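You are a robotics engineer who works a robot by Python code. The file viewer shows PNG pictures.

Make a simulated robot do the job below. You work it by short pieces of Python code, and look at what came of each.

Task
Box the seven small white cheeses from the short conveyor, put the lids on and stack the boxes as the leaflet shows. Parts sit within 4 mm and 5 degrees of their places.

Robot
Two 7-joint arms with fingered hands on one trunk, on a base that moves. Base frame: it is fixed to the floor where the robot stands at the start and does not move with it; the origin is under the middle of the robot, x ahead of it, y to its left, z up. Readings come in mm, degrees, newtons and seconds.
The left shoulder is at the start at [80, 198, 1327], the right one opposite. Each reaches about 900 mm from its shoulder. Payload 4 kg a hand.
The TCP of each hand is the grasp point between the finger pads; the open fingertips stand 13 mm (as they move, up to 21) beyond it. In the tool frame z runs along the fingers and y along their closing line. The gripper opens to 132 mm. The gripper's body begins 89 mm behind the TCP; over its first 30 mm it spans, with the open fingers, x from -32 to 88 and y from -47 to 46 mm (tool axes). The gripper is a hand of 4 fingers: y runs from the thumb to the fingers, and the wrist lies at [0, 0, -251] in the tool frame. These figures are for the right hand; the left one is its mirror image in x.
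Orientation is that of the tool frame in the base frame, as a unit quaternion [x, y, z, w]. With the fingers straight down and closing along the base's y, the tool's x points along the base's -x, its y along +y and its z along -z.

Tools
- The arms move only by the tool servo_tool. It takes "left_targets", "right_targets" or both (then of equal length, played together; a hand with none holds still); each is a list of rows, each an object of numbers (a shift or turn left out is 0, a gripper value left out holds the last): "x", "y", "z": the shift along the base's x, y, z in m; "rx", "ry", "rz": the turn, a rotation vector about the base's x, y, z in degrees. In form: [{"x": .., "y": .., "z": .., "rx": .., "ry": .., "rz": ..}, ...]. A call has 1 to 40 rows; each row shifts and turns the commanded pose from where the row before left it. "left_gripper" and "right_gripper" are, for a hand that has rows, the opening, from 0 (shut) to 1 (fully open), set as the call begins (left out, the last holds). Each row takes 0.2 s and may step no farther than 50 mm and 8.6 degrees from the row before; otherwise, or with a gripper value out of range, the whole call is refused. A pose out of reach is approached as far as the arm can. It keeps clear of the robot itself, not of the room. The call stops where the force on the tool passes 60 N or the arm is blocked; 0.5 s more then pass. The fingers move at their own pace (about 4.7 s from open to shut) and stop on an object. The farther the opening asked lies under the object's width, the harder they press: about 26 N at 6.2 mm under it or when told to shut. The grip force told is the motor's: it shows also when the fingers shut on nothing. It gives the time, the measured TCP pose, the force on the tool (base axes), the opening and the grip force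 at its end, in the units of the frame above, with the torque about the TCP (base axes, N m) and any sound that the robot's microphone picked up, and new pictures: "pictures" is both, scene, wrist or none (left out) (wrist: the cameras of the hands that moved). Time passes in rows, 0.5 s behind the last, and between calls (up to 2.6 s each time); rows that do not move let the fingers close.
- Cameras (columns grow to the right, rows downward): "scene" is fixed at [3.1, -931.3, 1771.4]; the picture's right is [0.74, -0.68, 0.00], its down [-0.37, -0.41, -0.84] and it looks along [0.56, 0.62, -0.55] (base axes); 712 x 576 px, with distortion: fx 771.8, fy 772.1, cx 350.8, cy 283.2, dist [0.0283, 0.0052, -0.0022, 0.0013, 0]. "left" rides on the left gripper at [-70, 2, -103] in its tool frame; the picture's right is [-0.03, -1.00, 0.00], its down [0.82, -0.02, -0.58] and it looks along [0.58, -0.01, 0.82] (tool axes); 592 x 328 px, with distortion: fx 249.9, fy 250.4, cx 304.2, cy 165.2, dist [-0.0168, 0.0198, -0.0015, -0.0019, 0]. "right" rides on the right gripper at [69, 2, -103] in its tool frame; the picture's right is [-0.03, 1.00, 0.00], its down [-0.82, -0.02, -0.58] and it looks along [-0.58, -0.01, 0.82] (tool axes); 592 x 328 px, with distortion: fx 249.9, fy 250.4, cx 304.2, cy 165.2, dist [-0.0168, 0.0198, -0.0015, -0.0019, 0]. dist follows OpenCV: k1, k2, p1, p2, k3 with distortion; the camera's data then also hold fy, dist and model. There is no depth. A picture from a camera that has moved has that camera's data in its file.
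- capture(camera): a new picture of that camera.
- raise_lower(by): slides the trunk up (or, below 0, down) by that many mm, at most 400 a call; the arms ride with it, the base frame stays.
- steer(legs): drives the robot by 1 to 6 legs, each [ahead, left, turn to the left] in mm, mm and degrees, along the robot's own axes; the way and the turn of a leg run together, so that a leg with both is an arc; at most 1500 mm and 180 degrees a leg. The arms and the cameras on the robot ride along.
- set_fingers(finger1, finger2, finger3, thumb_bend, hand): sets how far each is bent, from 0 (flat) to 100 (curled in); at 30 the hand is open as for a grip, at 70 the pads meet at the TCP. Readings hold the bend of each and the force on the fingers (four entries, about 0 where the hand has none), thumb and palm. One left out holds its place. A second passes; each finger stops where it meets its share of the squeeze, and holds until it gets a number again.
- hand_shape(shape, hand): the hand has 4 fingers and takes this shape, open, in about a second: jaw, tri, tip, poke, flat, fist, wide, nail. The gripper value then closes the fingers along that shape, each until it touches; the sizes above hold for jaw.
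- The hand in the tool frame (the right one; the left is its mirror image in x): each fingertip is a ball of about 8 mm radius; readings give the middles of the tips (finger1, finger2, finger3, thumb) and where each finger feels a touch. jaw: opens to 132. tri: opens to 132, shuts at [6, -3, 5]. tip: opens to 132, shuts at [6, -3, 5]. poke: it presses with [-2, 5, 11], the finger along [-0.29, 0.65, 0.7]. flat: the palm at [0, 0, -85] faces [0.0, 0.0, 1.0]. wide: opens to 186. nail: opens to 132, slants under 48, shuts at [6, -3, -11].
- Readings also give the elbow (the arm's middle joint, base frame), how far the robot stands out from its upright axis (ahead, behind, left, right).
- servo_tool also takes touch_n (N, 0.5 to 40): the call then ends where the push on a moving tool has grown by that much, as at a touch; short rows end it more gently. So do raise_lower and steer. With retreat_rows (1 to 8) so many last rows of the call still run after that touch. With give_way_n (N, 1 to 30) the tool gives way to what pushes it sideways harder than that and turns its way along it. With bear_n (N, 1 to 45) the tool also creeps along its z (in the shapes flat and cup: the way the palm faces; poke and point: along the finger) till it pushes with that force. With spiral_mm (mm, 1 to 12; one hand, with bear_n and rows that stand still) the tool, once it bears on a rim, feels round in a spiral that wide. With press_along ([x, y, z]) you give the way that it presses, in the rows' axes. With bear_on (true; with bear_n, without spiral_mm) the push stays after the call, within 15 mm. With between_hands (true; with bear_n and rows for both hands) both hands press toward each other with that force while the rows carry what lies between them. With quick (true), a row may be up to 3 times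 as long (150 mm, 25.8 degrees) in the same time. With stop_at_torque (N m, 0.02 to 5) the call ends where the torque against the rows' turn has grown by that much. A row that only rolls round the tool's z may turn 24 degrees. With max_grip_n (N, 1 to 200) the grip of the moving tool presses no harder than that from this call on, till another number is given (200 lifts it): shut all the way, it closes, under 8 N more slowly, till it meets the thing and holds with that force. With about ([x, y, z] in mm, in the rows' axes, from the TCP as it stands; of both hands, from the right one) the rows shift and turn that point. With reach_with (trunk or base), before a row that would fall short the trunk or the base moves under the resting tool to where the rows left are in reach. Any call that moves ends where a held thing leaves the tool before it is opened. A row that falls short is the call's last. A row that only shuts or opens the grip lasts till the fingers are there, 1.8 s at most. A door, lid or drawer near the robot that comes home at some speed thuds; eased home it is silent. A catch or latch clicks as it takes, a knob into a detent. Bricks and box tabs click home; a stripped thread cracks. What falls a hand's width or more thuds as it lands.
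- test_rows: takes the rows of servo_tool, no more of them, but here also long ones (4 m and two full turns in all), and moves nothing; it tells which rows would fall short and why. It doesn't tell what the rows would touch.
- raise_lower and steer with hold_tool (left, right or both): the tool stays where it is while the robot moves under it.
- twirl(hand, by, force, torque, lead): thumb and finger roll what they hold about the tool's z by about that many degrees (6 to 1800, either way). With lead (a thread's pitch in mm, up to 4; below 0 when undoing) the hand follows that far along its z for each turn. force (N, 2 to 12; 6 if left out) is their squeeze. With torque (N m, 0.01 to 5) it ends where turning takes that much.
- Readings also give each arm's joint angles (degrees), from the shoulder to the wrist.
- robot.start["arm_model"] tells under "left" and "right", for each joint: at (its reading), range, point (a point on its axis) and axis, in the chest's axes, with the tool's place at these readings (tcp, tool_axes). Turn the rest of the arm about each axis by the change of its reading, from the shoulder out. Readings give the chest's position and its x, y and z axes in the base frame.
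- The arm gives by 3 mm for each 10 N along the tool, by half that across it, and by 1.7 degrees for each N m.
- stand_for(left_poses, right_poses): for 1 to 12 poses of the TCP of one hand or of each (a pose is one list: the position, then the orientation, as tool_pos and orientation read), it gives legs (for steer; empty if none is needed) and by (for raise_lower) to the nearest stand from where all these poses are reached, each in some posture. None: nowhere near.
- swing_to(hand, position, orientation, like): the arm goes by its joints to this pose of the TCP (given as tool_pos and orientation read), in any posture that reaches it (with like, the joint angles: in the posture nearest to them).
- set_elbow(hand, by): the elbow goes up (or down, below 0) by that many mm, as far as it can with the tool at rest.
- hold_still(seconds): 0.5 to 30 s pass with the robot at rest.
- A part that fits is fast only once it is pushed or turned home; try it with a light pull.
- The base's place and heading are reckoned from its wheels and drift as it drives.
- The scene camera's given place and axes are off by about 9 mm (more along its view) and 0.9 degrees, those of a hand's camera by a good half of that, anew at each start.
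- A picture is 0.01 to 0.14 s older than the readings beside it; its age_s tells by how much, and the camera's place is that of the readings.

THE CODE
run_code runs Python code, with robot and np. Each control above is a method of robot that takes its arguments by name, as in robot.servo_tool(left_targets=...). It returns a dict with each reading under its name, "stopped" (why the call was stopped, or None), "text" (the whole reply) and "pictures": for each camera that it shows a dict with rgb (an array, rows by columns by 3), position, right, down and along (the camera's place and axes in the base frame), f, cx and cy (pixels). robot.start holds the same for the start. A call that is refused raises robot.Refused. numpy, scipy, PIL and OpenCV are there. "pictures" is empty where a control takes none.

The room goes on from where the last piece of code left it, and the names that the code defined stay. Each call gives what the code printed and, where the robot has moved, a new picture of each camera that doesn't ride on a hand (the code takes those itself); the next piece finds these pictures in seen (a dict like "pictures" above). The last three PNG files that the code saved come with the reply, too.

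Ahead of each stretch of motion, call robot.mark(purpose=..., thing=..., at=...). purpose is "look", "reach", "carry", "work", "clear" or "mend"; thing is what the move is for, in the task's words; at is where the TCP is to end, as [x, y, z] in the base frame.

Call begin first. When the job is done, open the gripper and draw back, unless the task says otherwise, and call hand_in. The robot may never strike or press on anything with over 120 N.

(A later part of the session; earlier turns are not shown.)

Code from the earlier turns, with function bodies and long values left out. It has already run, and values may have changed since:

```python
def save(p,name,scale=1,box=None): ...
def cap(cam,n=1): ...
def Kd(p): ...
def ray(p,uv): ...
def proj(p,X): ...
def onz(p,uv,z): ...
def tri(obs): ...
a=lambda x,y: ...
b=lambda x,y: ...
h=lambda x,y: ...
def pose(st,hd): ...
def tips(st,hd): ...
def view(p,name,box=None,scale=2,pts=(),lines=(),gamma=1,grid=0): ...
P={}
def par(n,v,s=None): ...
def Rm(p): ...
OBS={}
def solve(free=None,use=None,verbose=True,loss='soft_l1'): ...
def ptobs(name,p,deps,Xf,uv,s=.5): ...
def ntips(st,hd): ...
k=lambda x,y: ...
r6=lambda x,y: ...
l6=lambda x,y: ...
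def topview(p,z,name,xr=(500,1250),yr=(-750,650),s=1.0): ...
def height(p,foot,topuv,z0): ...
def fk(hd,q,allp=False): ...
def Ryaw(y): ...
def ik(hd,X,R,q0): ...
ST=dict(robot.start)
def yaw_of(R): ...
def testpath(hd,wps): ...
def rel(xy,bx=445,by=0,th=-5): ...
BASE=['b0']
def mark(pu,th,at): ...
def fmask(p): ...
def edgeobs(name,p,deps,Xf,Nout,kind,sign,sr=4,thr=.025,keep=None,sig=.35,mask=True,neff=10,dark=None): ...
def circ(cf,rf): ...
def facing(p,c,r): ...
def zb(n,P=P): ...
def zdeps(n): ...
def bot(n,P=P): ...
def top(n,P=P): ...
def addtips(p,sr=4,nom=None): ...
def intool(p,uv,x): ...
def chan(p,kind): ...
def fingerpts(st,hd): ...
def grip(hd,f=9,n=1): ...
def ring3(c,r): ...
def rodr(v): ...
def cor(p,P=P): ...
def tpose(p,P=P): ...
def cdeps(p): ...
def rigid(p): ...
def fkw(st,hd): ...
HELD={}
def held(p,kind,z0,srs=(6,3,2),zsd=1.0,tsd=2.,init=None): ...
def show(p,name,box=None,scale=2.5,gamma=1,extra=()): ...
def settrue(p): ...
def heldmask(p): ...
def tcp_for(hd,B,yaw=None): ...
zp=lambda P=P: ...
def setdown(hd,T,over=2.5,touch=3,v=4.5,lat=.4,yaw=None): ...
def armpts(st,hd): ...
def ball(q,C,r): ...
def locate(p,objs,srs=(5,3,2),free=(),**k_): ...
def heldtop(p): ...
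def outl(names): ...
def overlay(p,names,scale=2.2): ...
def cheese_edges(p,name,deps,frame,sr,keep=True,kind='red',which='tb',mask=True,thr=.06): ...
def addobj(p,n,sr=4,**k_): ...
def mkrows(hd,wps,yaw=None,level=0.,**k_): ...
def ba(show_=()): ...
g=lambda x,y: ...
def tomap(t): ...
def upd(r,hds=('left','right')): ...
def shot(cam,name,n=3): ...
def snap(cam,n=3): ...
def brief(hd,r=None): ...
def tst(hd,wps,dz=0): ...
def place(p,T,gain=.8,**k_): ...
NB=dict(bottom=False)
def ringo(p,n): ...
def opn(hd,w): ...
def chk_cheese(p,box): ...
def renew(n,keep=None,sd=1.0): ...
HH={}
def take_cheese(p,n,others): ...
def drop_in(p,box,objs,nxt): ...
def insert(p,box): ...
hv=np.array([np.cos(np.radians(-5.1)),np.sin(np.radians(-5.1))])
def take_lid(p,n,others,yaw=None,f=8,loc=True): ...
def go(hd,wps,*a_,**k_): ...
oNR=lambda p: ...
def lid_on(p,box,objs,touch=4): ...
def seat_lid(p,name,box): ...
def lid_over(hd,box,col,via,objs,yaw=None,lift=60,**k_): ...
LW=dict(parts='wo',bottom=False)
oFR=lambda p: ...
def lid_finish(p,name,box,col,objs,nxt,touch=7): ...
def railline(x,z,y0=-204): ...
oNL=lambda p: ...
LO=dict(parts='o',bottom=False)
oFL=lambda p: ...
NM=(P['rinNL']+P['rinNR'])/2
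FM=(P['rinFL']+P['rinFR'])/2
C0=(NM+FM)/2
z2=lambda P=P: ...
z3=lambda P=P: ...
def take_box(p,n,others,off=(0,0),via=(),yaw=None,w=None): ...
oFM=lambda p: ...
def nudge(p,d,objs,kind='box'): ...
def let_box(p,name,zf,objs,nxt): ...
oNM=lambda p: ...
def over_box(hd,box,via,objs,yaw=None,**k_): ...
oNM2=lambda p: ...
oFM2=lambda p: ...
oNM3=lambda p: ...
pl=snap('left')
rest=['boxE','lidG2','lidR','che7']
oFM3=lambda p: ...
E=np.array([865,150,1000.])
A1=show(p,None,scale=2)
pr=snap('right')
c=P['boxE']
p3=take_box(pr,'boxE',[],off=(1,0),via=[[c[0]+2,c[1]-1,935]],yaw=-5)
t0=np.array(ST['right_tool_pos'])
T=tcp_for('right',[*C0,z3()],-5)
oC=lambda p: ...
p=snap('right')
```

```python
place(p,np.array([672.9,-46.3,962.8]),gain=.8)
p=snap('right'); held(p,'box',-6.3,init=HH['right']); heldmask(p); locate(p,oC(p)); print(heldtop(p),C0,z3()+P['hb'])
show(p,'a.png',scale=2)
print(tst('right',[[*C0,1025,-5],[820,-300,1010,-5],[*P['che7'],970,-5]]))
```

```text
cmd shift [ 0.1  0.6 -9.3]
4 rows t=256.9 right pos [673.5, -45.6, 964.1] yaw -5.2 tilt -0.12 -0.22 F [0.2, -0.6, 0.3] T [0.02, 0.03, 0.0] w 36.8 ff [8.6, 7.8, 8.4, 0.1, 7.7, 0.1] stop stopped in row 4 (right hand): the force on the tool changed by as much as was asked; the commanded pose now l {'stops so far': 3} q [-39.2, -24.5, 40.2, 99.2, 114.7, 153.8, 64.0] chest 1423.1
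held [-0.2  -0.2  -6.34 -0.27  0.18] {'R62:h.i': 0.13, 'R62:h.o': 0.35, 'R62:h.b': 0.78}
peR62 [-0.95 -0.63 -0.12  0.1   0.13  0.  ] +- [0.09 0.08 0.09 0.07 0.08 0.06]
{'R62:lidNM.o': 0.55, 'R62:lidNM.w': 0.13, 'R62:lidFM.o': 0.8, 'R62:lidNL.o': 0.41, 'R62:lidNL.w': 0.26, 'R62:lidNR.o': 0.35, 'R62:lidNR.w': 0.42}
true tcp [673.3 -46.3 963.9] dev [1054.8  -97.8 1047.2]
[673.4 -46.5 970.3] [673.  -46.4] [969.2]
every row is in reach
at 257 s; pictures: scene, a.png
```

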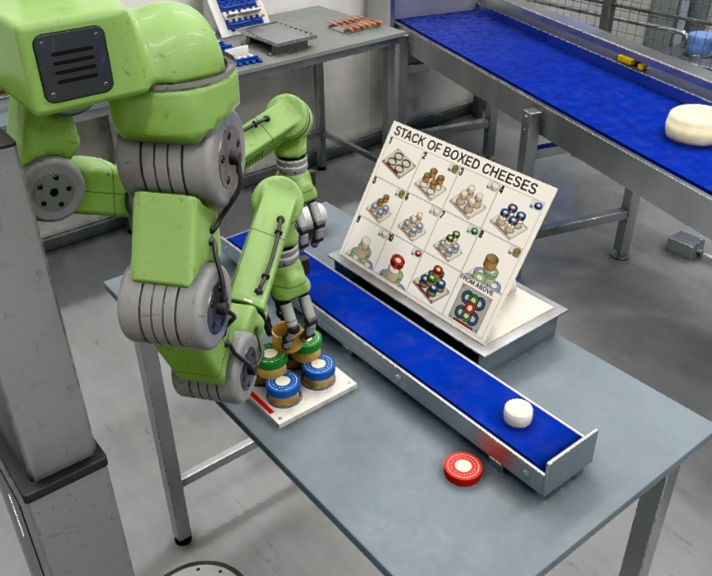

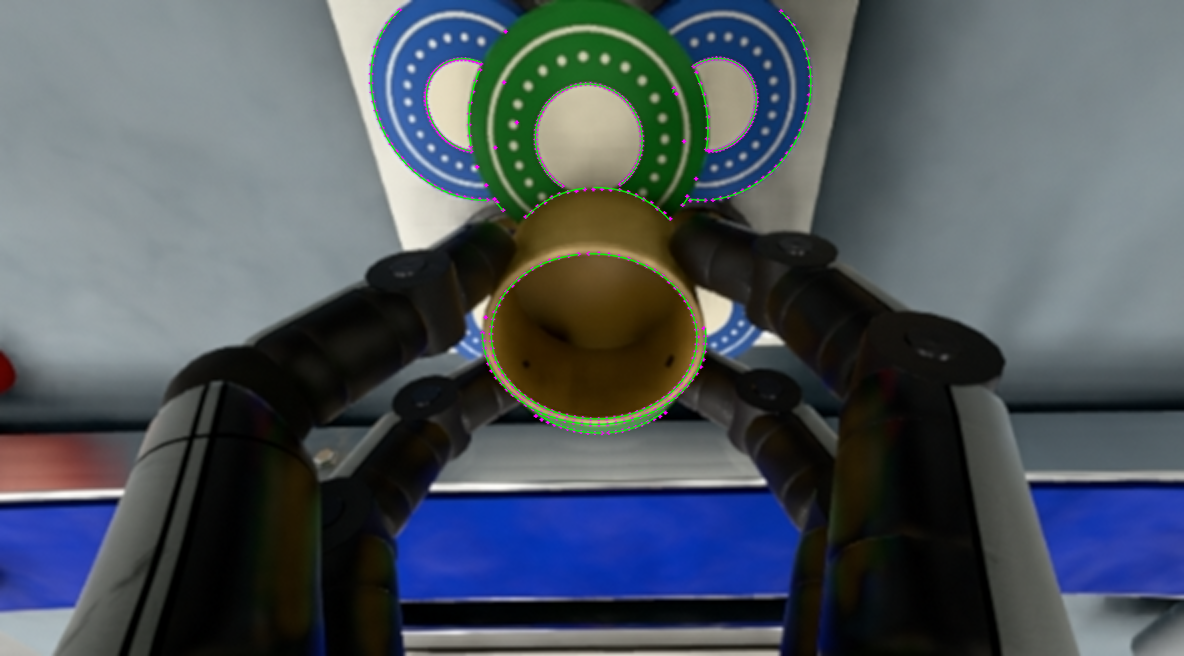

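```python
c=P['che7']
p=let_box(p,'boxT',z3,oC,[*c,970]); H_=HELD['right']; held(p,'box',-6.3); print(heldtop(p)); HELD['right']=H_
A1=show(p,None,scale=2); save(A1,'a.png')
assert np.linalg.norm(P['boxT']-C0)<1.6
settrue(p); t0=np.array(ST['right_tool_pos']); mark('reach','cheese',[*c,936])
go('right',[t0+[0,0,44],[805,-220,1000],[*c,970]],yaw=-5,blend=[16,70],acc=8)
p=snap('right'); p3=take_cheese(p,'che7',[])
t0=np.array(ST['right_tool_pos']); T=tcp_for('right',top('boxT'),-5)
mark('carry','cheese',[*T[:2],top('boxT')[2]+15])
go('right',[t0+[0,0,50],[810,-220,1012],T+[10,-12,22],T+[0,0,8]],yaw=-5,blend=[25,70,12],v=36,acc=8)
oT=lambda p:[('boxT',NB)]+oC(p)
p=snap('right'); held(p,'che',HH['right'][2],srs=(3,2),tsd=.7,zsd=.5,init=HH['right']); heldmask(p); locate(p,oT(p)); print('target',tcp_for('right',top('boxT')))
save(np.vstack([A1,show(p3,None,scale=2),show(p,None,scale=2)]),'a.png')
```

```text
t=258.2 right pos [674.8, -45.5, 962.8] yaw -5.2 tilt -0.01 -0.23 F [-0.9, 0.9, 0.3] T [-0.01, 0.01, 0.02] w 51.7 ff [0.1, 0.1, 0.0, 0.0, 0.1, 0.0] stop  {'right_mean force': [0.01, 0.32, 0.64], 'stops so far': 3} q [-39.1, -24.4, 40.0, 99.3, 114.9, 153.6, 64.1] chest 1423.1
peR63 [-0.35 -0.66  0.   -0.21  0.29 -0.03] +- [0.09 0.09 0.09 0.07 0.08 0.06]
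boxT [674.26 -46.82] +- [0.12 0.11]
{'R63:boxT.o': 0.46, 'R63:boxT.i': 0.31, 'R63:lidNM.o': 0.56, 'R63:lidNM.w': 0.33, 'R63:lidFM.o': 0.69, 'R63:lidNL.o': 0.49, 'R63:lidNL.w': 0.36, 'R63:lidNR.o': 0.43, 'R63:lidNR.w': 0.45}
true tcp [673.7 -46.3 963.3] dev [1055.2  -97.9 1046.6]
held [-0.04 -0.43 -6.7  -0.26  0.22] {'R63:h.i': 0.14, 'R63:h.o': 0.39, 'R63:h.b': 0.76}
[673.7 -46.7 970. ]
15 rows t=262.2 right pos [830.1, -427.9, 970.0] yaw -4.9 tilt 0.00 0.00 F [0.2, -0.4, 0.0] T [0.0, 0.02, 0.02] w 51.4 ff [0.0, 0.0, 0.0, 0.0, 0.0, 0.0] stop  {'stops so far': 3} q [22.4, 4.4, 41.1, 62.2, 127.9, 137.4, 15.1] chest 1425.5
peR64 [ 0.06 -0.33  0.02 -0.   -0.   -0.  ] +- [0.18 0.13 0.29 0.1  0.1  0.1 ]
che7 [ 831.68 -428.31] +- [0.06 0.08]
{'R64:che7.t': 0.18, 'R64:che7.b': 0.2}
true tcp [ 830.7 -428.   970.9] dev [1054.2  -97.5 1047.5]
3 rows t=263.3 right pos [831.6, -426.5, 935.2] yaw -4.8 tilt -0.11 0.00 F [0.4, 0.3, 1.8] T [-0.02, 0.03, -0.02] w 51.4 ff [0.1, 0.1, 0.0, 0.1, 0.0, 0.0] stop  {'stops so far': 3} q [22.2, 6.2, 34.5, 62.3, 133.4, 129.3, 20.8] chest 1425.5
peR65 [ 0.74 -0.96  0.15 -0.   -0.    0.  ] +- [0.12 0.07 0.19 0.1  0.1  0.1 ]
{'R65:che7.t': 0.14, 'R65:che7.b': 0.22}
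true tcp [ 832.3 -426.6  935.6] dev [1054.8  -95.8 1047.4]
t=265.1 right pos [832.0, -426.5, 934.7] yaw -4.9 tilt -0.11 0.00 F [0.4, -0.2, -0.2] T [0.03, 0.01, 0.03] w 28.2 ff [2.9, 2.4, 2.5, 0.0, 2.8, 0.0] stop  {'right_mean force': [-0.03, 0.1, 0.03], 'stops so far': 3} q [22.2, 6.3, 34.4, 62.3, 133.5, 129.2, 20.9] chest 1425.5
held [ 0.35 -0.01 -3.54 -0.42 -0.33] {'R66:h.t': 0.26, 'R66:h.b': 0.3}
17 rows t=269.5 right pos [674.9, -48.5, 999.9] yaw -4.9 tilt -0.00 -0.11 F [0.0, 0.0, 0.2] T [0.0, -0.01, -0.01] w 27.1 ff [3.4, 2.2, 2.6, 0.1, 2.6, 0.0] stop  {'stops so far': 3} q [-38.5, -29.4, 51.8, 95.6, 105.9, 163.8, 54.0] chest 1428.0
held [ 0.37  0.01 -2.92 -0.11  0.09] {'R67:h.t': 0.27, 'R67:h.b': 0.23}
peR67 [-0.25 -0.8  -0.13 -0.17  0.38  0.01] +- [0.12 0.12 0.18 0.08 0.08 0.07]
{'R67:boxT.i': 0.48, 'R67:lidNM.o': 0.41, 'R67:lidNM.w': 0.36, 'R67:lidNL.o': 0.28, 'R67:lidNL.w': 0.48, 'R67:lidNR.o': 0.25, 'R67:lidNR.w': 0.41}
true tcp [674.  -48.6 999.8] dev [1054.3  -97.4 1046.4]
target [674.7 -46.9 993.3]
at 270 s; pictures: scene, a.png
```

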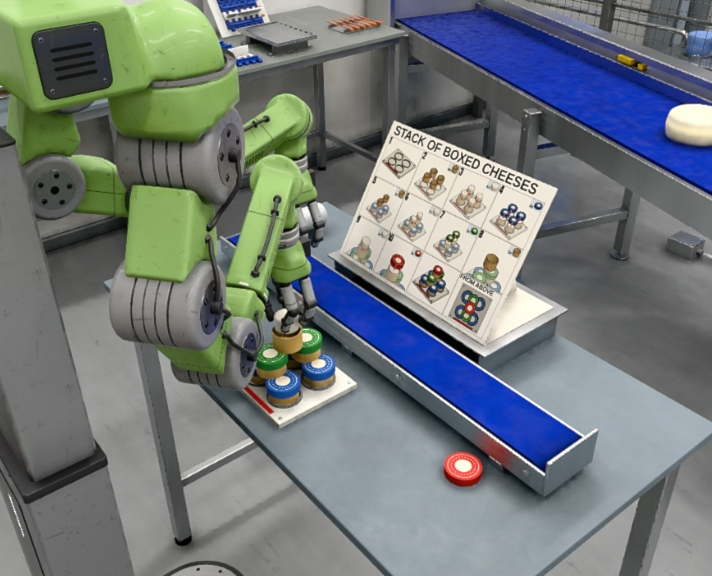

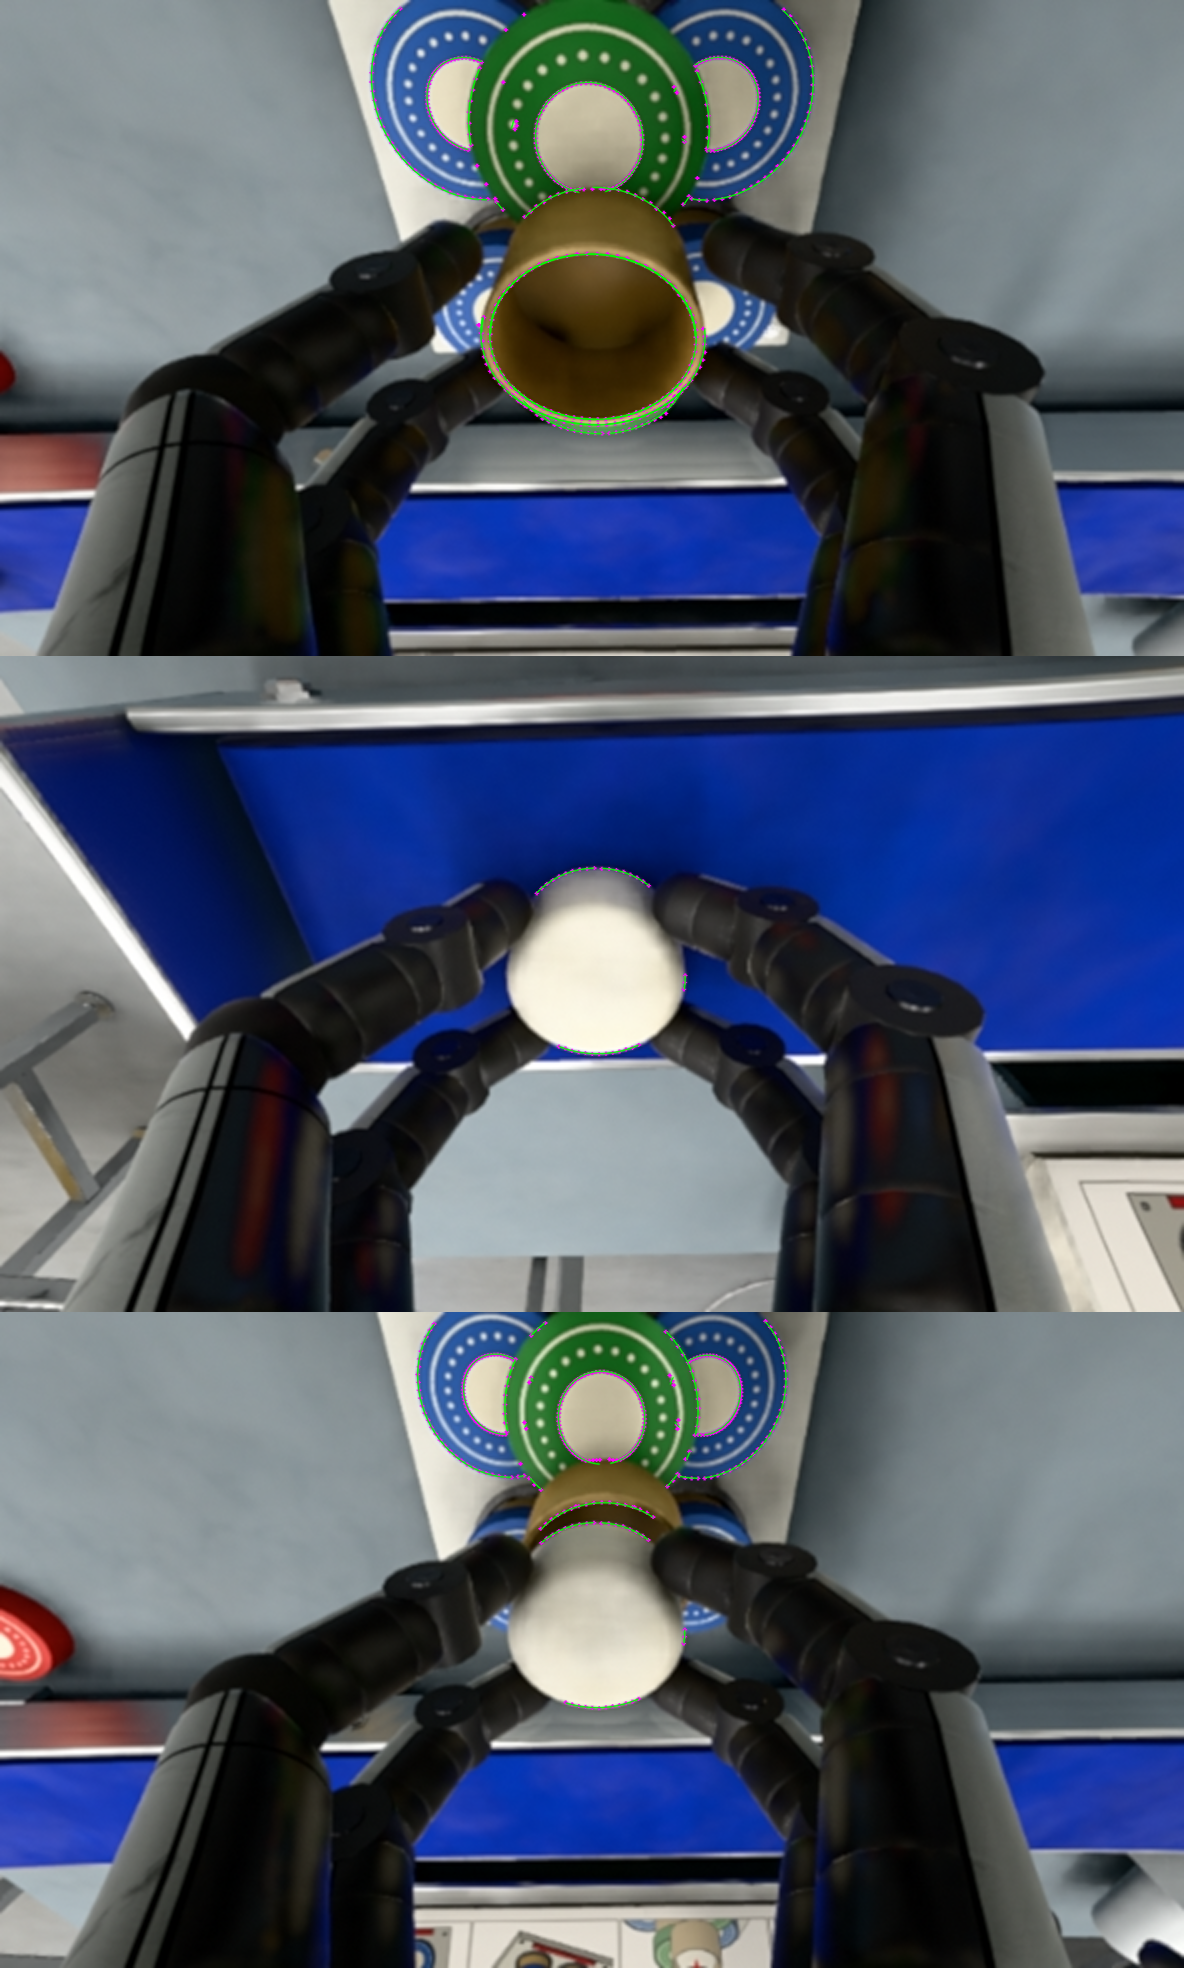

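```python
P['tl'][0]=3.33; par('boxT',[673.7,-46.7],1.); locate(p,oT(p),srs=(3,2)); print('target',tcp_for('right',top('boxT')))
c=P['lidR']
p=drop_in(p,'boxT',oT,[*c,892]); A1=show(p,None,scale=2); save(A1,'a.png')
assert -6<P['inboxT'][2]-top('boxT')[2]<-1 and np.linalg.norm(P['boxT']-C0)<2
settrue(p); t0=np.array(ST['right_tool_pos']); mark('reach','red lid',[*c,866])
go('right',[t0+[3,-4,18],[790,-220,988],[c[0]+2,c[1]+8,945],[*c,892]],yaw=-5,w=63,blend=[9,70,26],v=38,acc=9)
p=snap('right'); p3=take_lid(p,'lidR',[])
p=lid_over('right','boxT','red',[[790,-220,998]],oC,yaw=-5,lift=85,acc=9)
save(np.vstack([A1,show(p3,None,scale=2),show(p,None,scale=2)]),'a.png')
```

```text
peR67 [-0.7  -0.75  0.25 -0.2   0.11  0.01] +- [0.1  0.12 0.17 0.08 0.07 0.07]
{'R67:boxT.i': 0.32, 'R67:lidNM.o': 0.49, 'R67:lidNM.w': 0.33, 'R67:lidNL.o': 0.28, 'R67:lidNL.w': 0.46, 'R67:lidNR.o': 0.27, 'R67:lidNR.w': 0.4}
true tcp [ 673.5  -48.5 1000.1] dev [1053.9  -97.3 1046.8]
target [674.1 -46.8 994. ]
cmd shift [  0.5   1.5 -15. ]
4 rows t=270.8 right pos [675.5, -46.3, 985.9] yaw -4.9 tilt -0.12 -0.11 F [-0.7, 0.3, -0.3] T [0.01, 0.01, 0.02] w 27.1 ff [3.3, 2.3, 2.6, 0.0, 2.7, 0.0] stop  {'stops so far': 3} q [-38.7, -28.3, 48.4, 95.6, 113.1, 155.9, 61.4] chest 1430.0
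peR68 [-0.75 -0.71  0.15 -0.16  0.09 -0.01] +- [0.13 0.12 0.15 0.08 0.09 0.07]
{'R68:lidNM.o': 0.48, 'R68:lidNM.w': 0.31, 'R68:lidNL.o': 0.38, 'R68:lidNL.w': 0.38, 'R68:lidNR.o': 0.27, 'R68:lidNR.w': 0.4}
true tcp [674.4 -47.4 985.9] dev [1054.2  -97.7 1047.6]
cheese vs box [ 0.3 -0.7 18.9]
t=272.2 right pos [675.5, -46.3, 986.1] yaw -4.9 tilt -0.00 -0.11 F [-0.6, 1.5, 0.3] T [-0.02, 0.0, 0.0] w 49.9 ff [0.0, 0.0, 0.0, 0.0, 0.1, 0.0] stop  {'right_mean force': [-0.07, 0.06, -0.07], 'stops so far': 3} q [-38.7, -28.3, 48.4, 95.6, 113.1, 155.8, 61.4] chest 1430.1
peR69 [-0.68 -0.72 -0.05 -0.13  0.2   0.01] +- [0.13 0.11 0.11 0.08 0.09 0.06]
boxT [677.18 -47.09] +- [0.13 0.11]
{'R69:boxT.o': 0.29, 'R69:boxT.i': 0.12, 'R69:lidNM.o': 0.61, 'R69:lidNM.w': 0.26, 'R69:lidFM.o': 0.52, 'R69:lidFM.w': 1.53, 'R69:lidNL.o': 0.43, 'R69:lidNL.w': 0.39, 'R69:lidNR.o': 0.35, 'R69:lidNR.w': 0.42}
true tcp [674.4 -47.5 986. ] dev [1054.3  -97.7 1047.7]
cheese in boxT [ 2.8 -0.8 -3.5] {'R69:inboxT.t': 0.13}
Traceback (most recent call last):
  File "code76", line 5, in <module>
    assert -6<P['inboxT'][2]-top('boxT')[2]<-1 and np.linalg.norm(P['boxT']-C0)<2
           ^^^^^^^^^^^^^^^^^^^^^^^^^^^^^^^^^^^^^^^^^^^^^^^^^^^^^^^^^^^^^^^^^^^^^^
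AssertionError
at 272 s; pictures: scene, a.png
```

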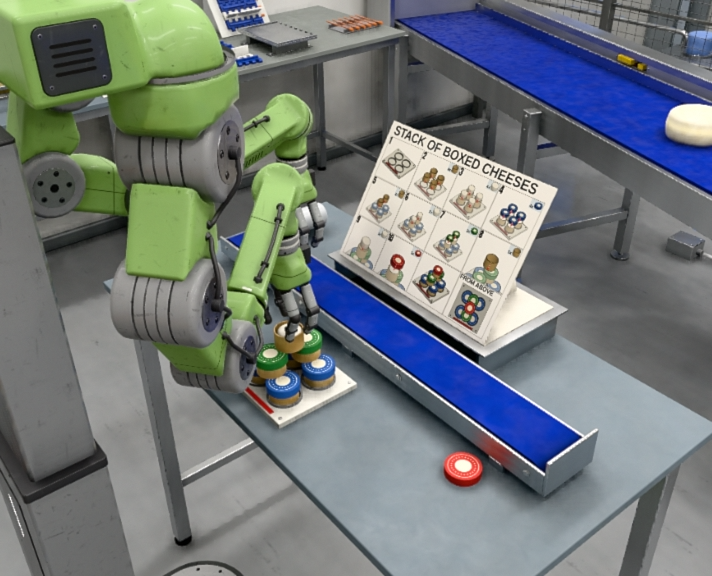

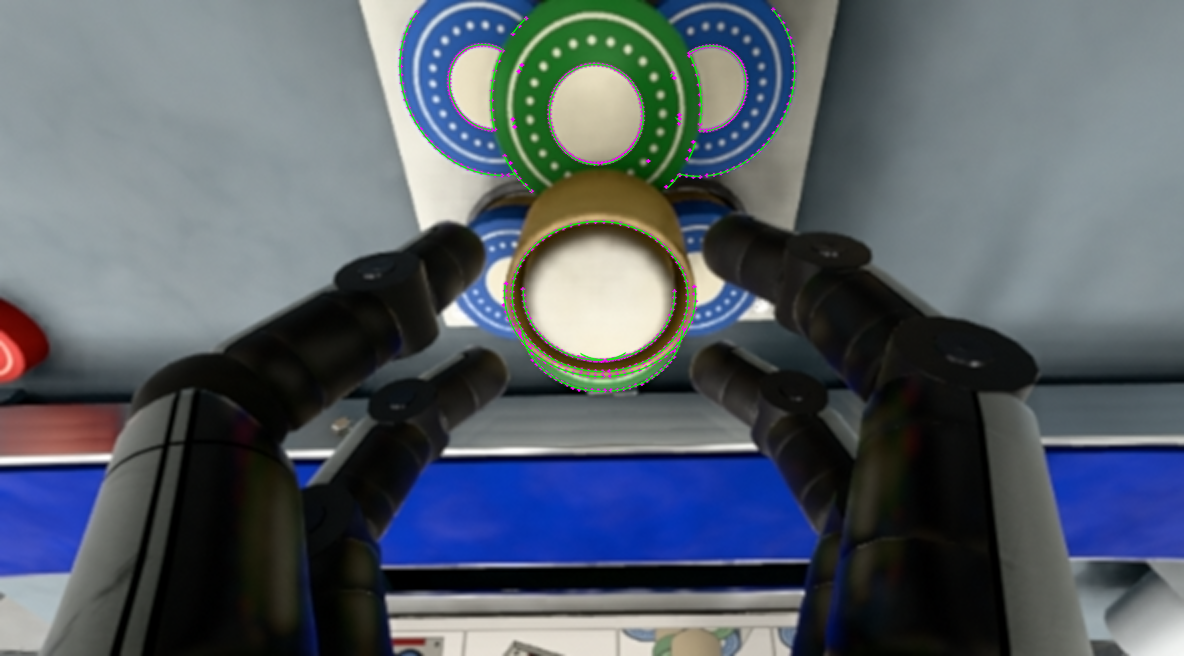

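```python
settrue(p); t0=np.array(ST['right_tool_pos']); G=np.array([*P['boxT'],top('boxT')[2]-5.5])
mark('mend','box',[*C0,G[2]])
go('right',[[*G[:2],t0[2]-3],G],w=58,v=8,v0=4,v1=3,acc=4,blend=2)
p=snap('right'); locate(p,oT(p)); print(tpose(p)[0][:2]-P['boxT'])
grip('right',8)
p3=snap('right'); HH['right']=held(p3,'box',tpose(p)[0][2]-top('boxT')[2]).copy(); heldmask(p3); locate(p3,oC(p3)); print(heldtop(p3))
show(p3,'a.png',scale=2)
```

```text
4 rows t=273.6 right pos [677.4, -45.9, 962.9] yaw -4.9 tilt -0.00 -0.11 F [-0.2, 0.3, 0.5] T [-0.02, 0.0, 0.0] w 57.4 ff [0.0, 0.0, 0.1, 0.1, 0.0, 0.1] stop  {'stops so far': 3} q [-38.6, -25.9, 42.7, 96.2, 119.2, 148.7, 67.4] chest 1430.2
peR70 [-0.38 -0.72  0.67 -0.17  0.05 -0.03] +- [0.06 0.05 0.08 0.06 0.06 0.06]
{'R70:boxT.o': 0.43, 'R70:boxT.i': 0.17, 'R70:lidNM.o': 0.61, 'R70:lidNM.w': 0.3, 'R70:lidFM.o': 1.16, 'R70:lidNL.o': 0.35, 'R70:lidNL.w': 0.43, 'R70:lidNR.o': 0.33, 'R70:lidNR.w': 0.52}
true tcp [677.  -46.6 964. ] dev [1054.1  -97.3 1047.3]
[-0.2  0.4]
t=275.1 right pos [678.1, -47.1, 964.0] yaw -4.9 tilt 0.00 0.00 F [-1.0, -0.5, -0.3] T [0.0, 0.0, 0.01] w 36.7 ff [6.8, 6.1, 6.8, 0.0, 5.8, 0.0] stop  {'right_mean force': [0.13, -0.21, 0.17], 'stops so far': 3} q [-38.5, -26.0, 42.9, 96.1, 119.2, 148.7, 67.3] chest 1430.1
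held [-0.31  0.02 -7.63 -0.07  0.51] {'R71:h.i': 0.14, 'R71:h.o': 0.36, 'R71:h.b': 0.51}
peR71 [-0.63 -0.45  0.7  -0.13  0.09 -0.01] +- [0.09 0.09 0.12 0.07 0.09 0.06]
{'R71:lidNM.o': 0.61, 'R71:lidNM.w': 0.22, 'R71:lidNL.o': 0.37, 'R71:lidNL.w': 0.46, 'R71:lidNR.o': 0.22, 'R71:lidNR.w': 0.51}
true tcp [676.8 -47.3 964.2] dev [1053.9  -98.  1047.4]
[677.1 -47.3 971.8]
at 275 s; pictures: scene, a.png
```

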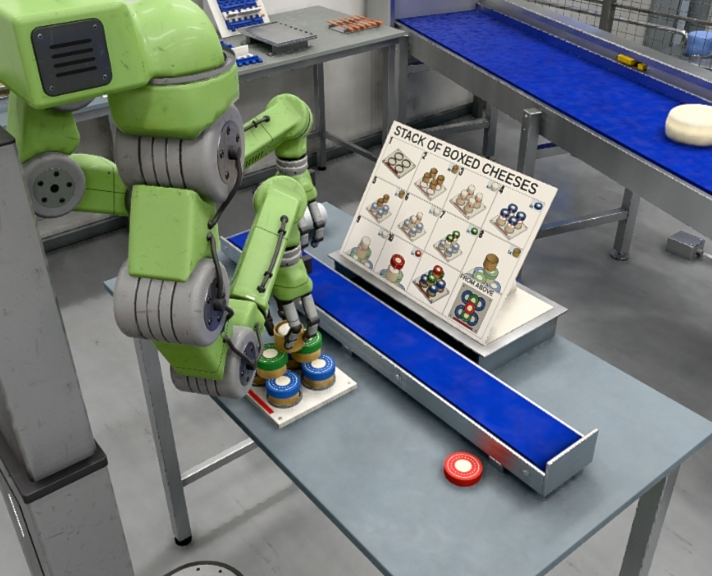

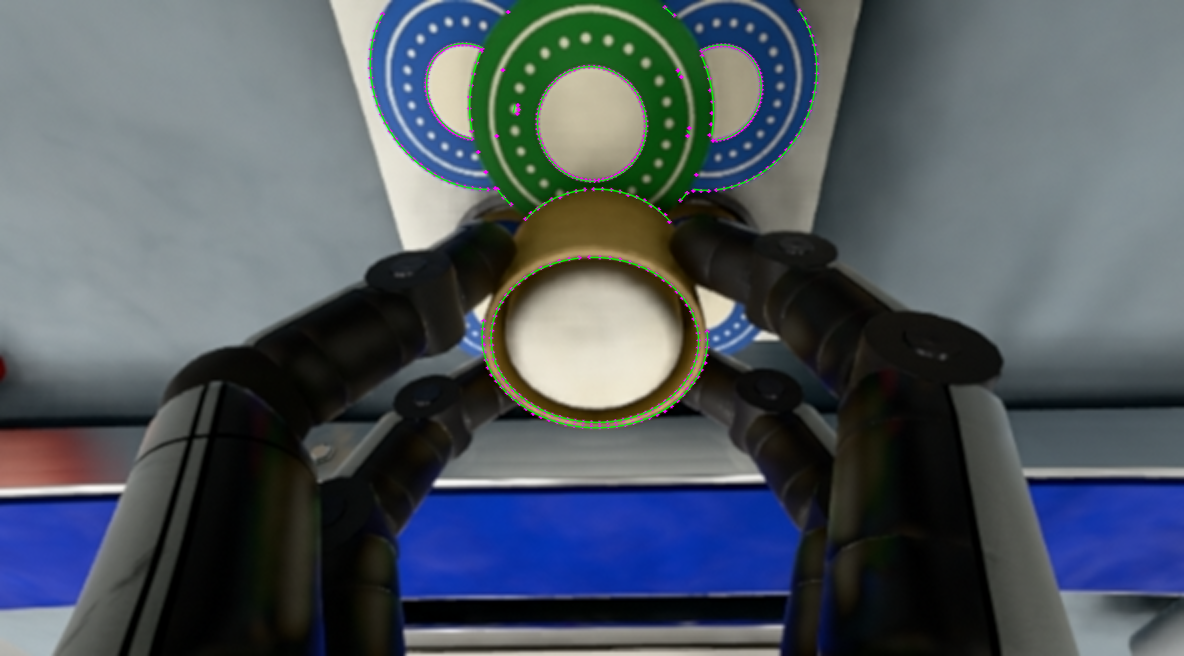

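```python
H_=HELD['right']; held(p,'box',-6.3); print('before grip',heldtop(p)); HELD['right']=H_
settrue(p3); t0=np.array(ST['right_tool_pos']); d=np.r_[C0+[-.7,.2]-heldtop(p3)[:2],0]; print(d)
go('right',[t0+[0,0,3.5],t0+d+[0,0,3.5]],v=3,v0=3,v1=2,blend=1.5)
p=snap('right'); held(p,'box',-7.3,init=HH['right']); heldmask(p); locate(p,oC(p)); print(heldtop(p),C0)
T=tpose(p)[0]+np.r_[C0+[-.7,.2],970.]-heldtop(p)
place(p,T,gain=.7)
p=snap('right'); held(p,'box',-7.3,init=HH['right']); heldmask(p); locate(p,oC(p)); print(heldtop(p),C0)
show(p,'a.png',scale=2)
```

```text
held [ 0.11 -0.42 -6.39 -0.12  0.36] {'R70:h.i': 0.13, 'R70:h.o': 0.36, 'R70:h.b': 0.53}
before grip [676.9 -47.  970.4]
[-4.8  1.1  0. ]
3 rows t=276.0 right pos [672.5, -46.0, 966.3] yaw -4.9 tilt 0.00 0.00 F [0.3, -0.8, -0.6] T [0.03, 0.03, -0.04] w 36.7 ff [6.7, 6.3, 6.9, 0.0, 5.7, 0.0] stop  {'stops so far': 3} q [-39.2, -27.2, 43.9, 96.8, 118.3, 149.8, 67.1] chest 1430.1
held [-0.35  0.02 -7.6  -0.15  0.42] {'R72:h.i': 0.14, 'R72:h.o': 0.37, 'R72:h.b': 0.75}
peR72 [-1.58 -0.68  0.58 -0.16  0.08 -0.01] +- [0.1  0.09 0.13 0.07 0.09 0.06]
{'R72:lidNM.o': 0.57, 'R72:lidNM.w': 0.19, 'R72:lidNL.o': 0.34, 'R72:lidNL.w': 0.44, 'R72:lidNR.o': 0.27, 'R72:lidNR.w': 0.37}
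true tcp [671.1 -46.5 968.1] dev [1053.   -98.2 1047.8]
[671.4 -46.5 975.7] [673.  -46.4]
cmd shift [ 0.6  0.2 -5.7]
3 rows t=277.2 right pos [673.3, -44.9, 962.5] yaw -4.9 tilt -0.00 -0.11 F [-0.6, 0.1, 0.2] T [0.02, 0.0, -0.01] w 36.8 ff [7.3, 6.2, 7.3, 0.0, 6.1, 0.1] stop stopped in row 3 (right hand): the force on the tool changed by as much as was asked; the commanded pose now l {'stops so far': 3} q [-39.3, -26.3, 42.4, 96.9, 119.3, 148.6, 68.2] chest 1430.1
held [-0.44  0.05 -7.56  0.06  0.23] {'R73:h.i': 0.19, 'R73:h.o': 0.35, 'R73:h.b': 0.9}
peR73 [-1.21 -0.86  0.35 -0.05  0.18 -0.02] +- [0.09 0.08 0.09 0.06 0.08 0.06]
{'R73:lidNM.o': 0.74, 'R73:lidNM.w': 0.21, 'R73:lidFM.o': 0.77, 'R73:lidNL.o': 0.45, 'R73:lidNL.w': 0.41, 'R73:lidNR.o': 0.32, 'R73:lidNR.w': 0.41}
true tcp [672.1 -45.5 963.1] dev [1053.4  -97.5 1051. ]
[672.6 -45.5 970.7] [673.  -46.4]
at 277 s; pictures: scene, a.png
```

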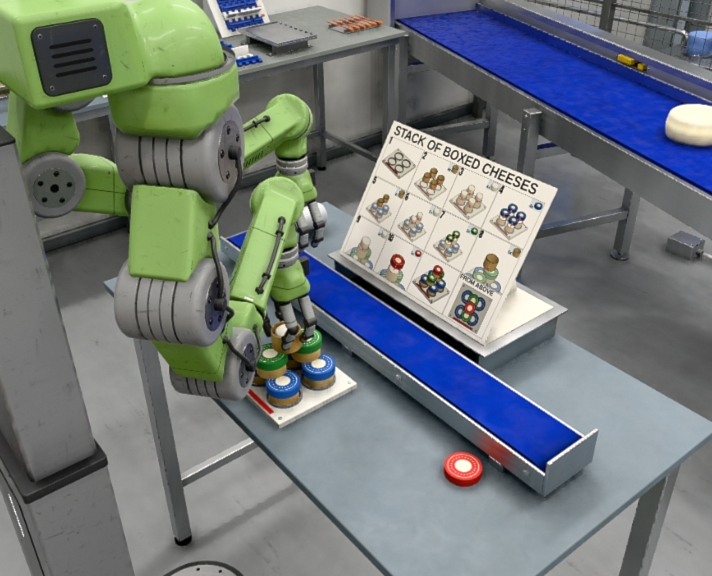

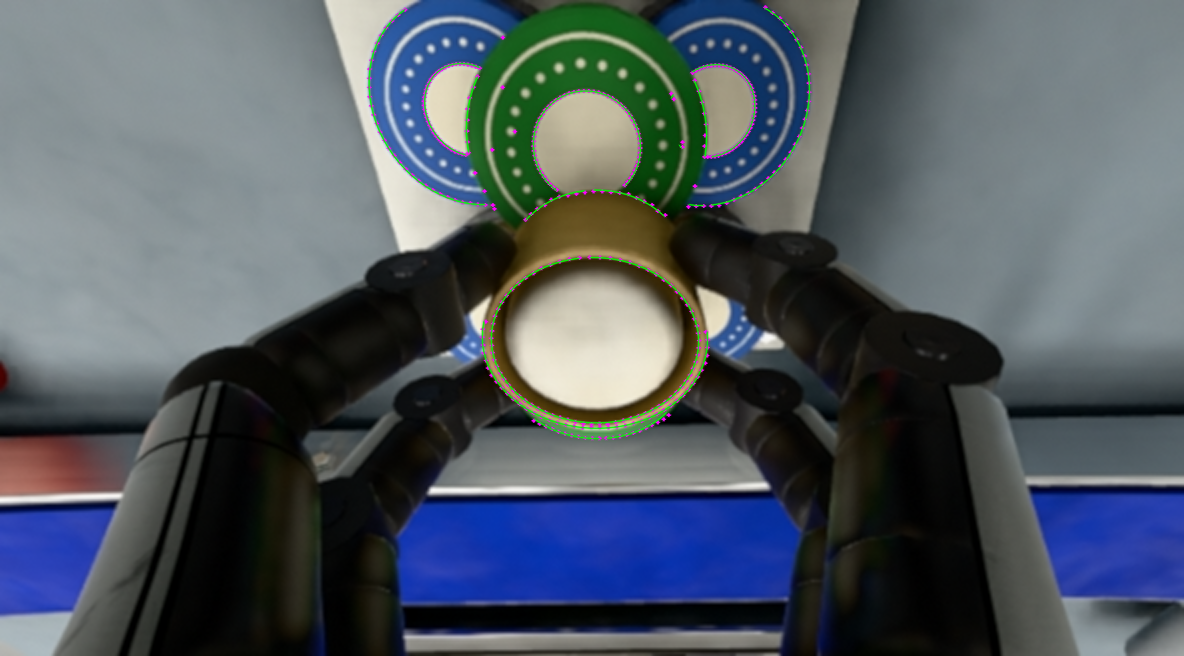

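```python
c=P['lidR']; renew('boxT')
p=let_box(p,'boxT',z3,oC,[*c,892])
for k_ in [k_ for k_ in OBS if ':inboxT' in k_]: OBS.pop(k_)
chk_cheese(p,'boxT'); A1=show(p,None,scale=2); save(A1,'a.png')
assert np.linalg.norm(P['boxT']-C0)<1.6
settrue(p); t0=np.array(ST['right_tool_pos']); mark('reach','red lid',[*c,866])
go('right',[t0+[0,0,42],[790,-220,992],[c[0]+2,c[1]+8,945],[*c,892]],yaw=-5,w=63,blend=[14,70,26],v=38,acc=9)
p=snap('right'); p3=take_lid(p,'lidR',[])
p=lid_over('right','boxT','red',[[790,-220,998]],oC,yaw=-5,lift=85,acc=9)
save(np.vstack([A1,show(p3,None,scale=2),show(p,None,scale=2)]),'a.png')
```

```text
t=278.4 right pos [673.5, -45.4, 962.0] yaw -4.9 tilt -0.00 -0.11 F [0.3, -0.9, -0.6] T [-0.01, -0.02, -0.01] w 50.8 ff [0.1, 0.1, 0.0, 0.0, 0.0, 0.0] stop  {'right_mean force': [-0.07, -0.07, 0.48], 'stops so far': 3} q [-39.1, -26.3, 42.3, 96.9, 119.4, 148.4, 68.2] chest 1430.1
peR74 [-1.24 -0.83  0.25 -0.09  0.19 -0.03] +- [0.08 0.08 0.08 0.07 0.08 0.06]
boxT [672.74 -45.82] +- [0.11 0.11]
{'R74:boxT.o': 0.34, 'R74:boxT.i': 0.19, 'R74:lidNM.o': 0.78, 'R74:lidNM.w': 0.32, 'R74:lidFM.o': 0.64, 'R74:lidFM.w': 2.1, 'R74:lidNL.o': 0.45, 'R74:lidNL.w': 0.36, 'R74:lidNR.o': 0.41, 'R74:lidNR.w': 0.21}
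true tcp [672.3 -46.  962.6] dev [1053.6  -97.9 1050.5]
cheese in boxT [ 2.4 -0.8 -2.9] {'R74:inboxT.t': 0.14}
16 rows t=282.6 right pos [731.8, -403.4, 890.4] yaw -4.9 tilt -0.11 0.00 F [0.5, 0.3, 0.2] T [0.02, 0.03, 0.01] w 62.9 ff [0.1, 0.0, 0.0, 0.0, 0.0, 0.1] stop  {'stops so far': 3} q [26.4, -15.2, 38.6, 76.2, 136.9, 123.7, 20.1] chest 1430.5
peR75 [ 0.94 -1.35  0.29 -0.02 -0.02  0.  ] +- [0.14 0.1  0.22 0.1  0.1  0.1 ]
lidR [ 728.75 -406.33] +- [0.04 0.04]
{'R75:lidR.o': 0.19, 'R75:lidR.w': 0.2, 'R75:lidR.b': 0.4}
true tcp [ 731.9 -404.5  891.4] dev [1056.7  -96.1 1049.9]
3 rows t=283.6 right pos [727.2, -407.3, 865.6] yaw -4.9 tilt -0.11 0.12 F [0.1, -0.3, -0.1] T [0.0, -0.01, 0.0] w 62.9 ff [0.0, 0.1, 0.0, 0.0, 0.0, 0.0] stop  {'stops so far': 3} q [27.2, -13.9, 34.9, 75.9, 139.3, 119.7, 21.6] chest 1423.0
peR76 [ 0.52 -0.67 -0.24 -0.01 -0.05 -0.  ] +- [0.12 0.06 0.17 0.1  0.1  0.1 ]
{'R76:lidR.o': 0.25, 'R76:lidR.w': 0.28, 'R76:lidR.b': 0.22}
true tcp [ 727.5 -407.7  866. ] dev [1055.4  -97.5 1050. ]
z0 0.037618165977619356
t=285.1 right pos [727.3, -407.5, 865.9] yaw -4.9 tilt 0.00 0.00 F [-0.6, -0.4, 0.2] T [0.02, 0.0, 0.0] w 45.4 ff [7.0, 6.5, 7.7, 0.0, 5.5, 0.0] stop  {'right_mean force': [0.16, -0.08, -0.15], 'stops so far': 3} q [27.2, -14.0, 35.0, 76.0, 139.3, 119.6, 21.7] chest 1423.0
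held [-0.44 -0.33 -0.37 -0.48  0.55] {'R77:h.w': 0.23, 'R77:h.o': 0.16, 'R77:h.b': 0.23}
17 rows t=289.1 right pos [671.5, -44.8, 991.6] yaw -4.9 tilt -0.00 -0.11 F [-0.3, -0.6, 0.2] T [0.02, 0.0, -0.01] w 45.0 ff [6.9, 6.6, 7.7, 0.0, 5.5, 0.0] stop  {'stops so far': 3} q [-39.3, -28.3, 49.2, 96.8, 107.2, 162.3, 56.2] chest 1426.8
held [-0.57 -0.34 -0.15 -0.44  0.82] {'R78:h.w': 0.21, 'R78:h.o': 0.36, 'R78:h.b': 0.68}
peR78 [-0.78 -0.93  0.57 -0.11  0.1  -0.01] +- [0.15 0.12 0.16 0.08 0.09 0.07]
{'R78:lidNM.o': 0.4, 'R78:lidNM.w': 0.27, 'R78:lidNL.o': 0.34, 'R78:lidNL.w': 0.37, 'R78:lidNR.o': 0.27, 'R78:lidNR.w': 0.38}
true tcp [671.1 -45.6 992.8] dev [1054.   -97.5 1050.6]
target [672.4 -45.6 984.5]
at 289 s; pictures: scene, a.png
```

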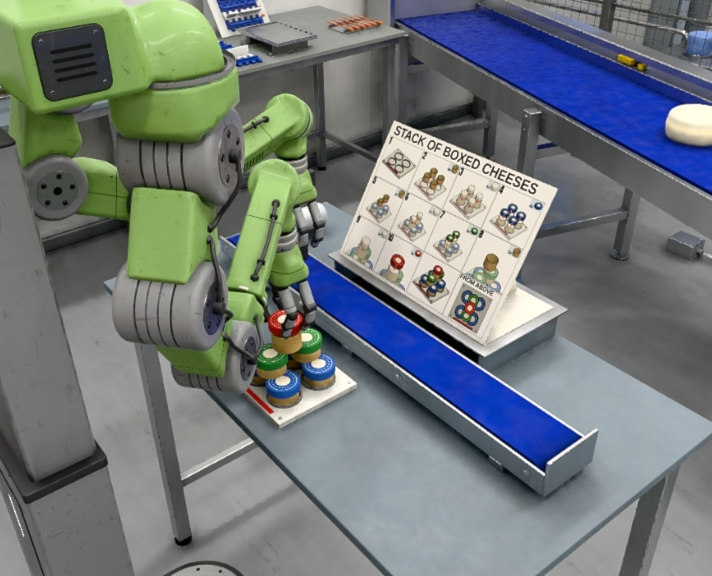

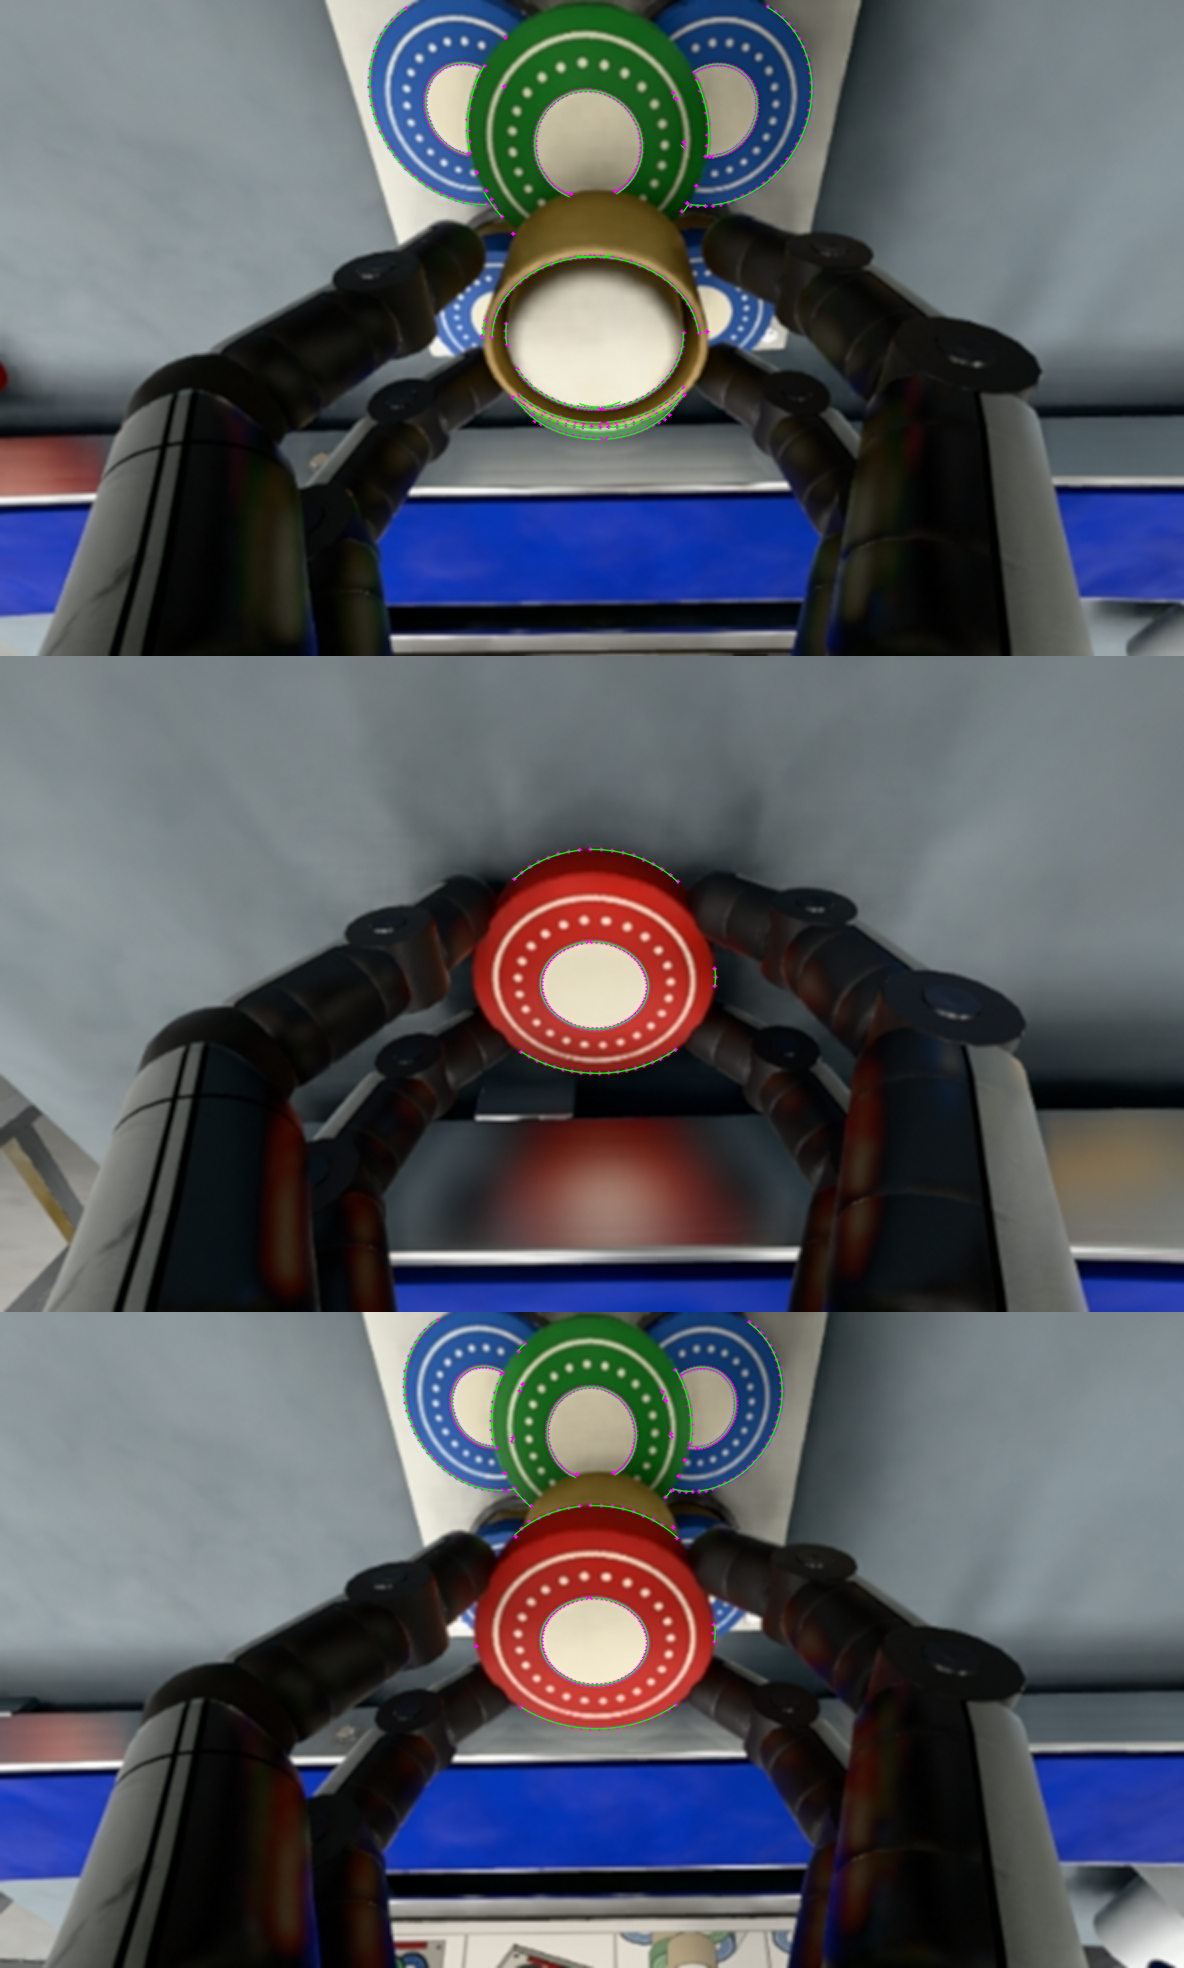

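```python
E=np.array([800,-400,1020.])
p=lid_finish(p,'lidT','boxT','red',oC,E,touch=6); show(p,'a.png',scale=2); print(P['lidT'],C0)
```

```text
8 rows t=291.4 right pos [674.9, -44.3, 972.2] yaw -4.9 tilt 0.00 0.00 F [0.4, -0.2, 2.3] T [-0.01, 0.01, 0.02] w 45.0 ff [7.1, 6.9, 8.5, 0.0, 5.7, 0.1] stop stopped in row 8 (right hand): the force on the tool changed by as much as was asked; the commanded pose now l {'stops so far': 3} q [-39.2, -28.6, 47.8, 94.4, 118.0, 150.1, 66.9] chest 1430.1
held [-0.38 -0.31 -0.89 -0.13  1.04] {'R79:h.w': 0.26, 'R79:h.o': 0.75, 'R79:h.b': 0.53}
peR79 [-1.22 -0.32  0.4  -0.08  0.06  0.  ] +- [0.1  0.09 0.14 0.07 0.08 0.06]
{'R79:lidNM.o': 0.55, 'R79:lidNM.w': 0.29, 'R79:lidNL.o': 0.47, 'R79:lidNL.w': 0.37, 'R79:lidNR.o': 0.24, 'R79:lidNR.w': 0.48}
true tcp [673.2 -45.1 973.7] dev [1055.1  -97.  1055.8]
lid top vs box top [0.8 0.4 4.6]
Traceback (most recent call last):
  File "code80", line 3, in <module>
    p=lid_finish(p,'lidT','boxT','red',oC,E,touch=6); show(p,'a.png',scale=2); print(P['lidT'],C0)
  File "code58", line 4, in lid_finish
    assert 1.5<d[2]<4.6 and np.linalg.norm(d[:2])<2.5,d
           ^^^^^^^^^^^^^^^^^^^^^^^^^^^^^^^^^^^^^^^^^^
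AssertionError: [0.8 0.4 4.6]
at 291 s; pictures: scene
```

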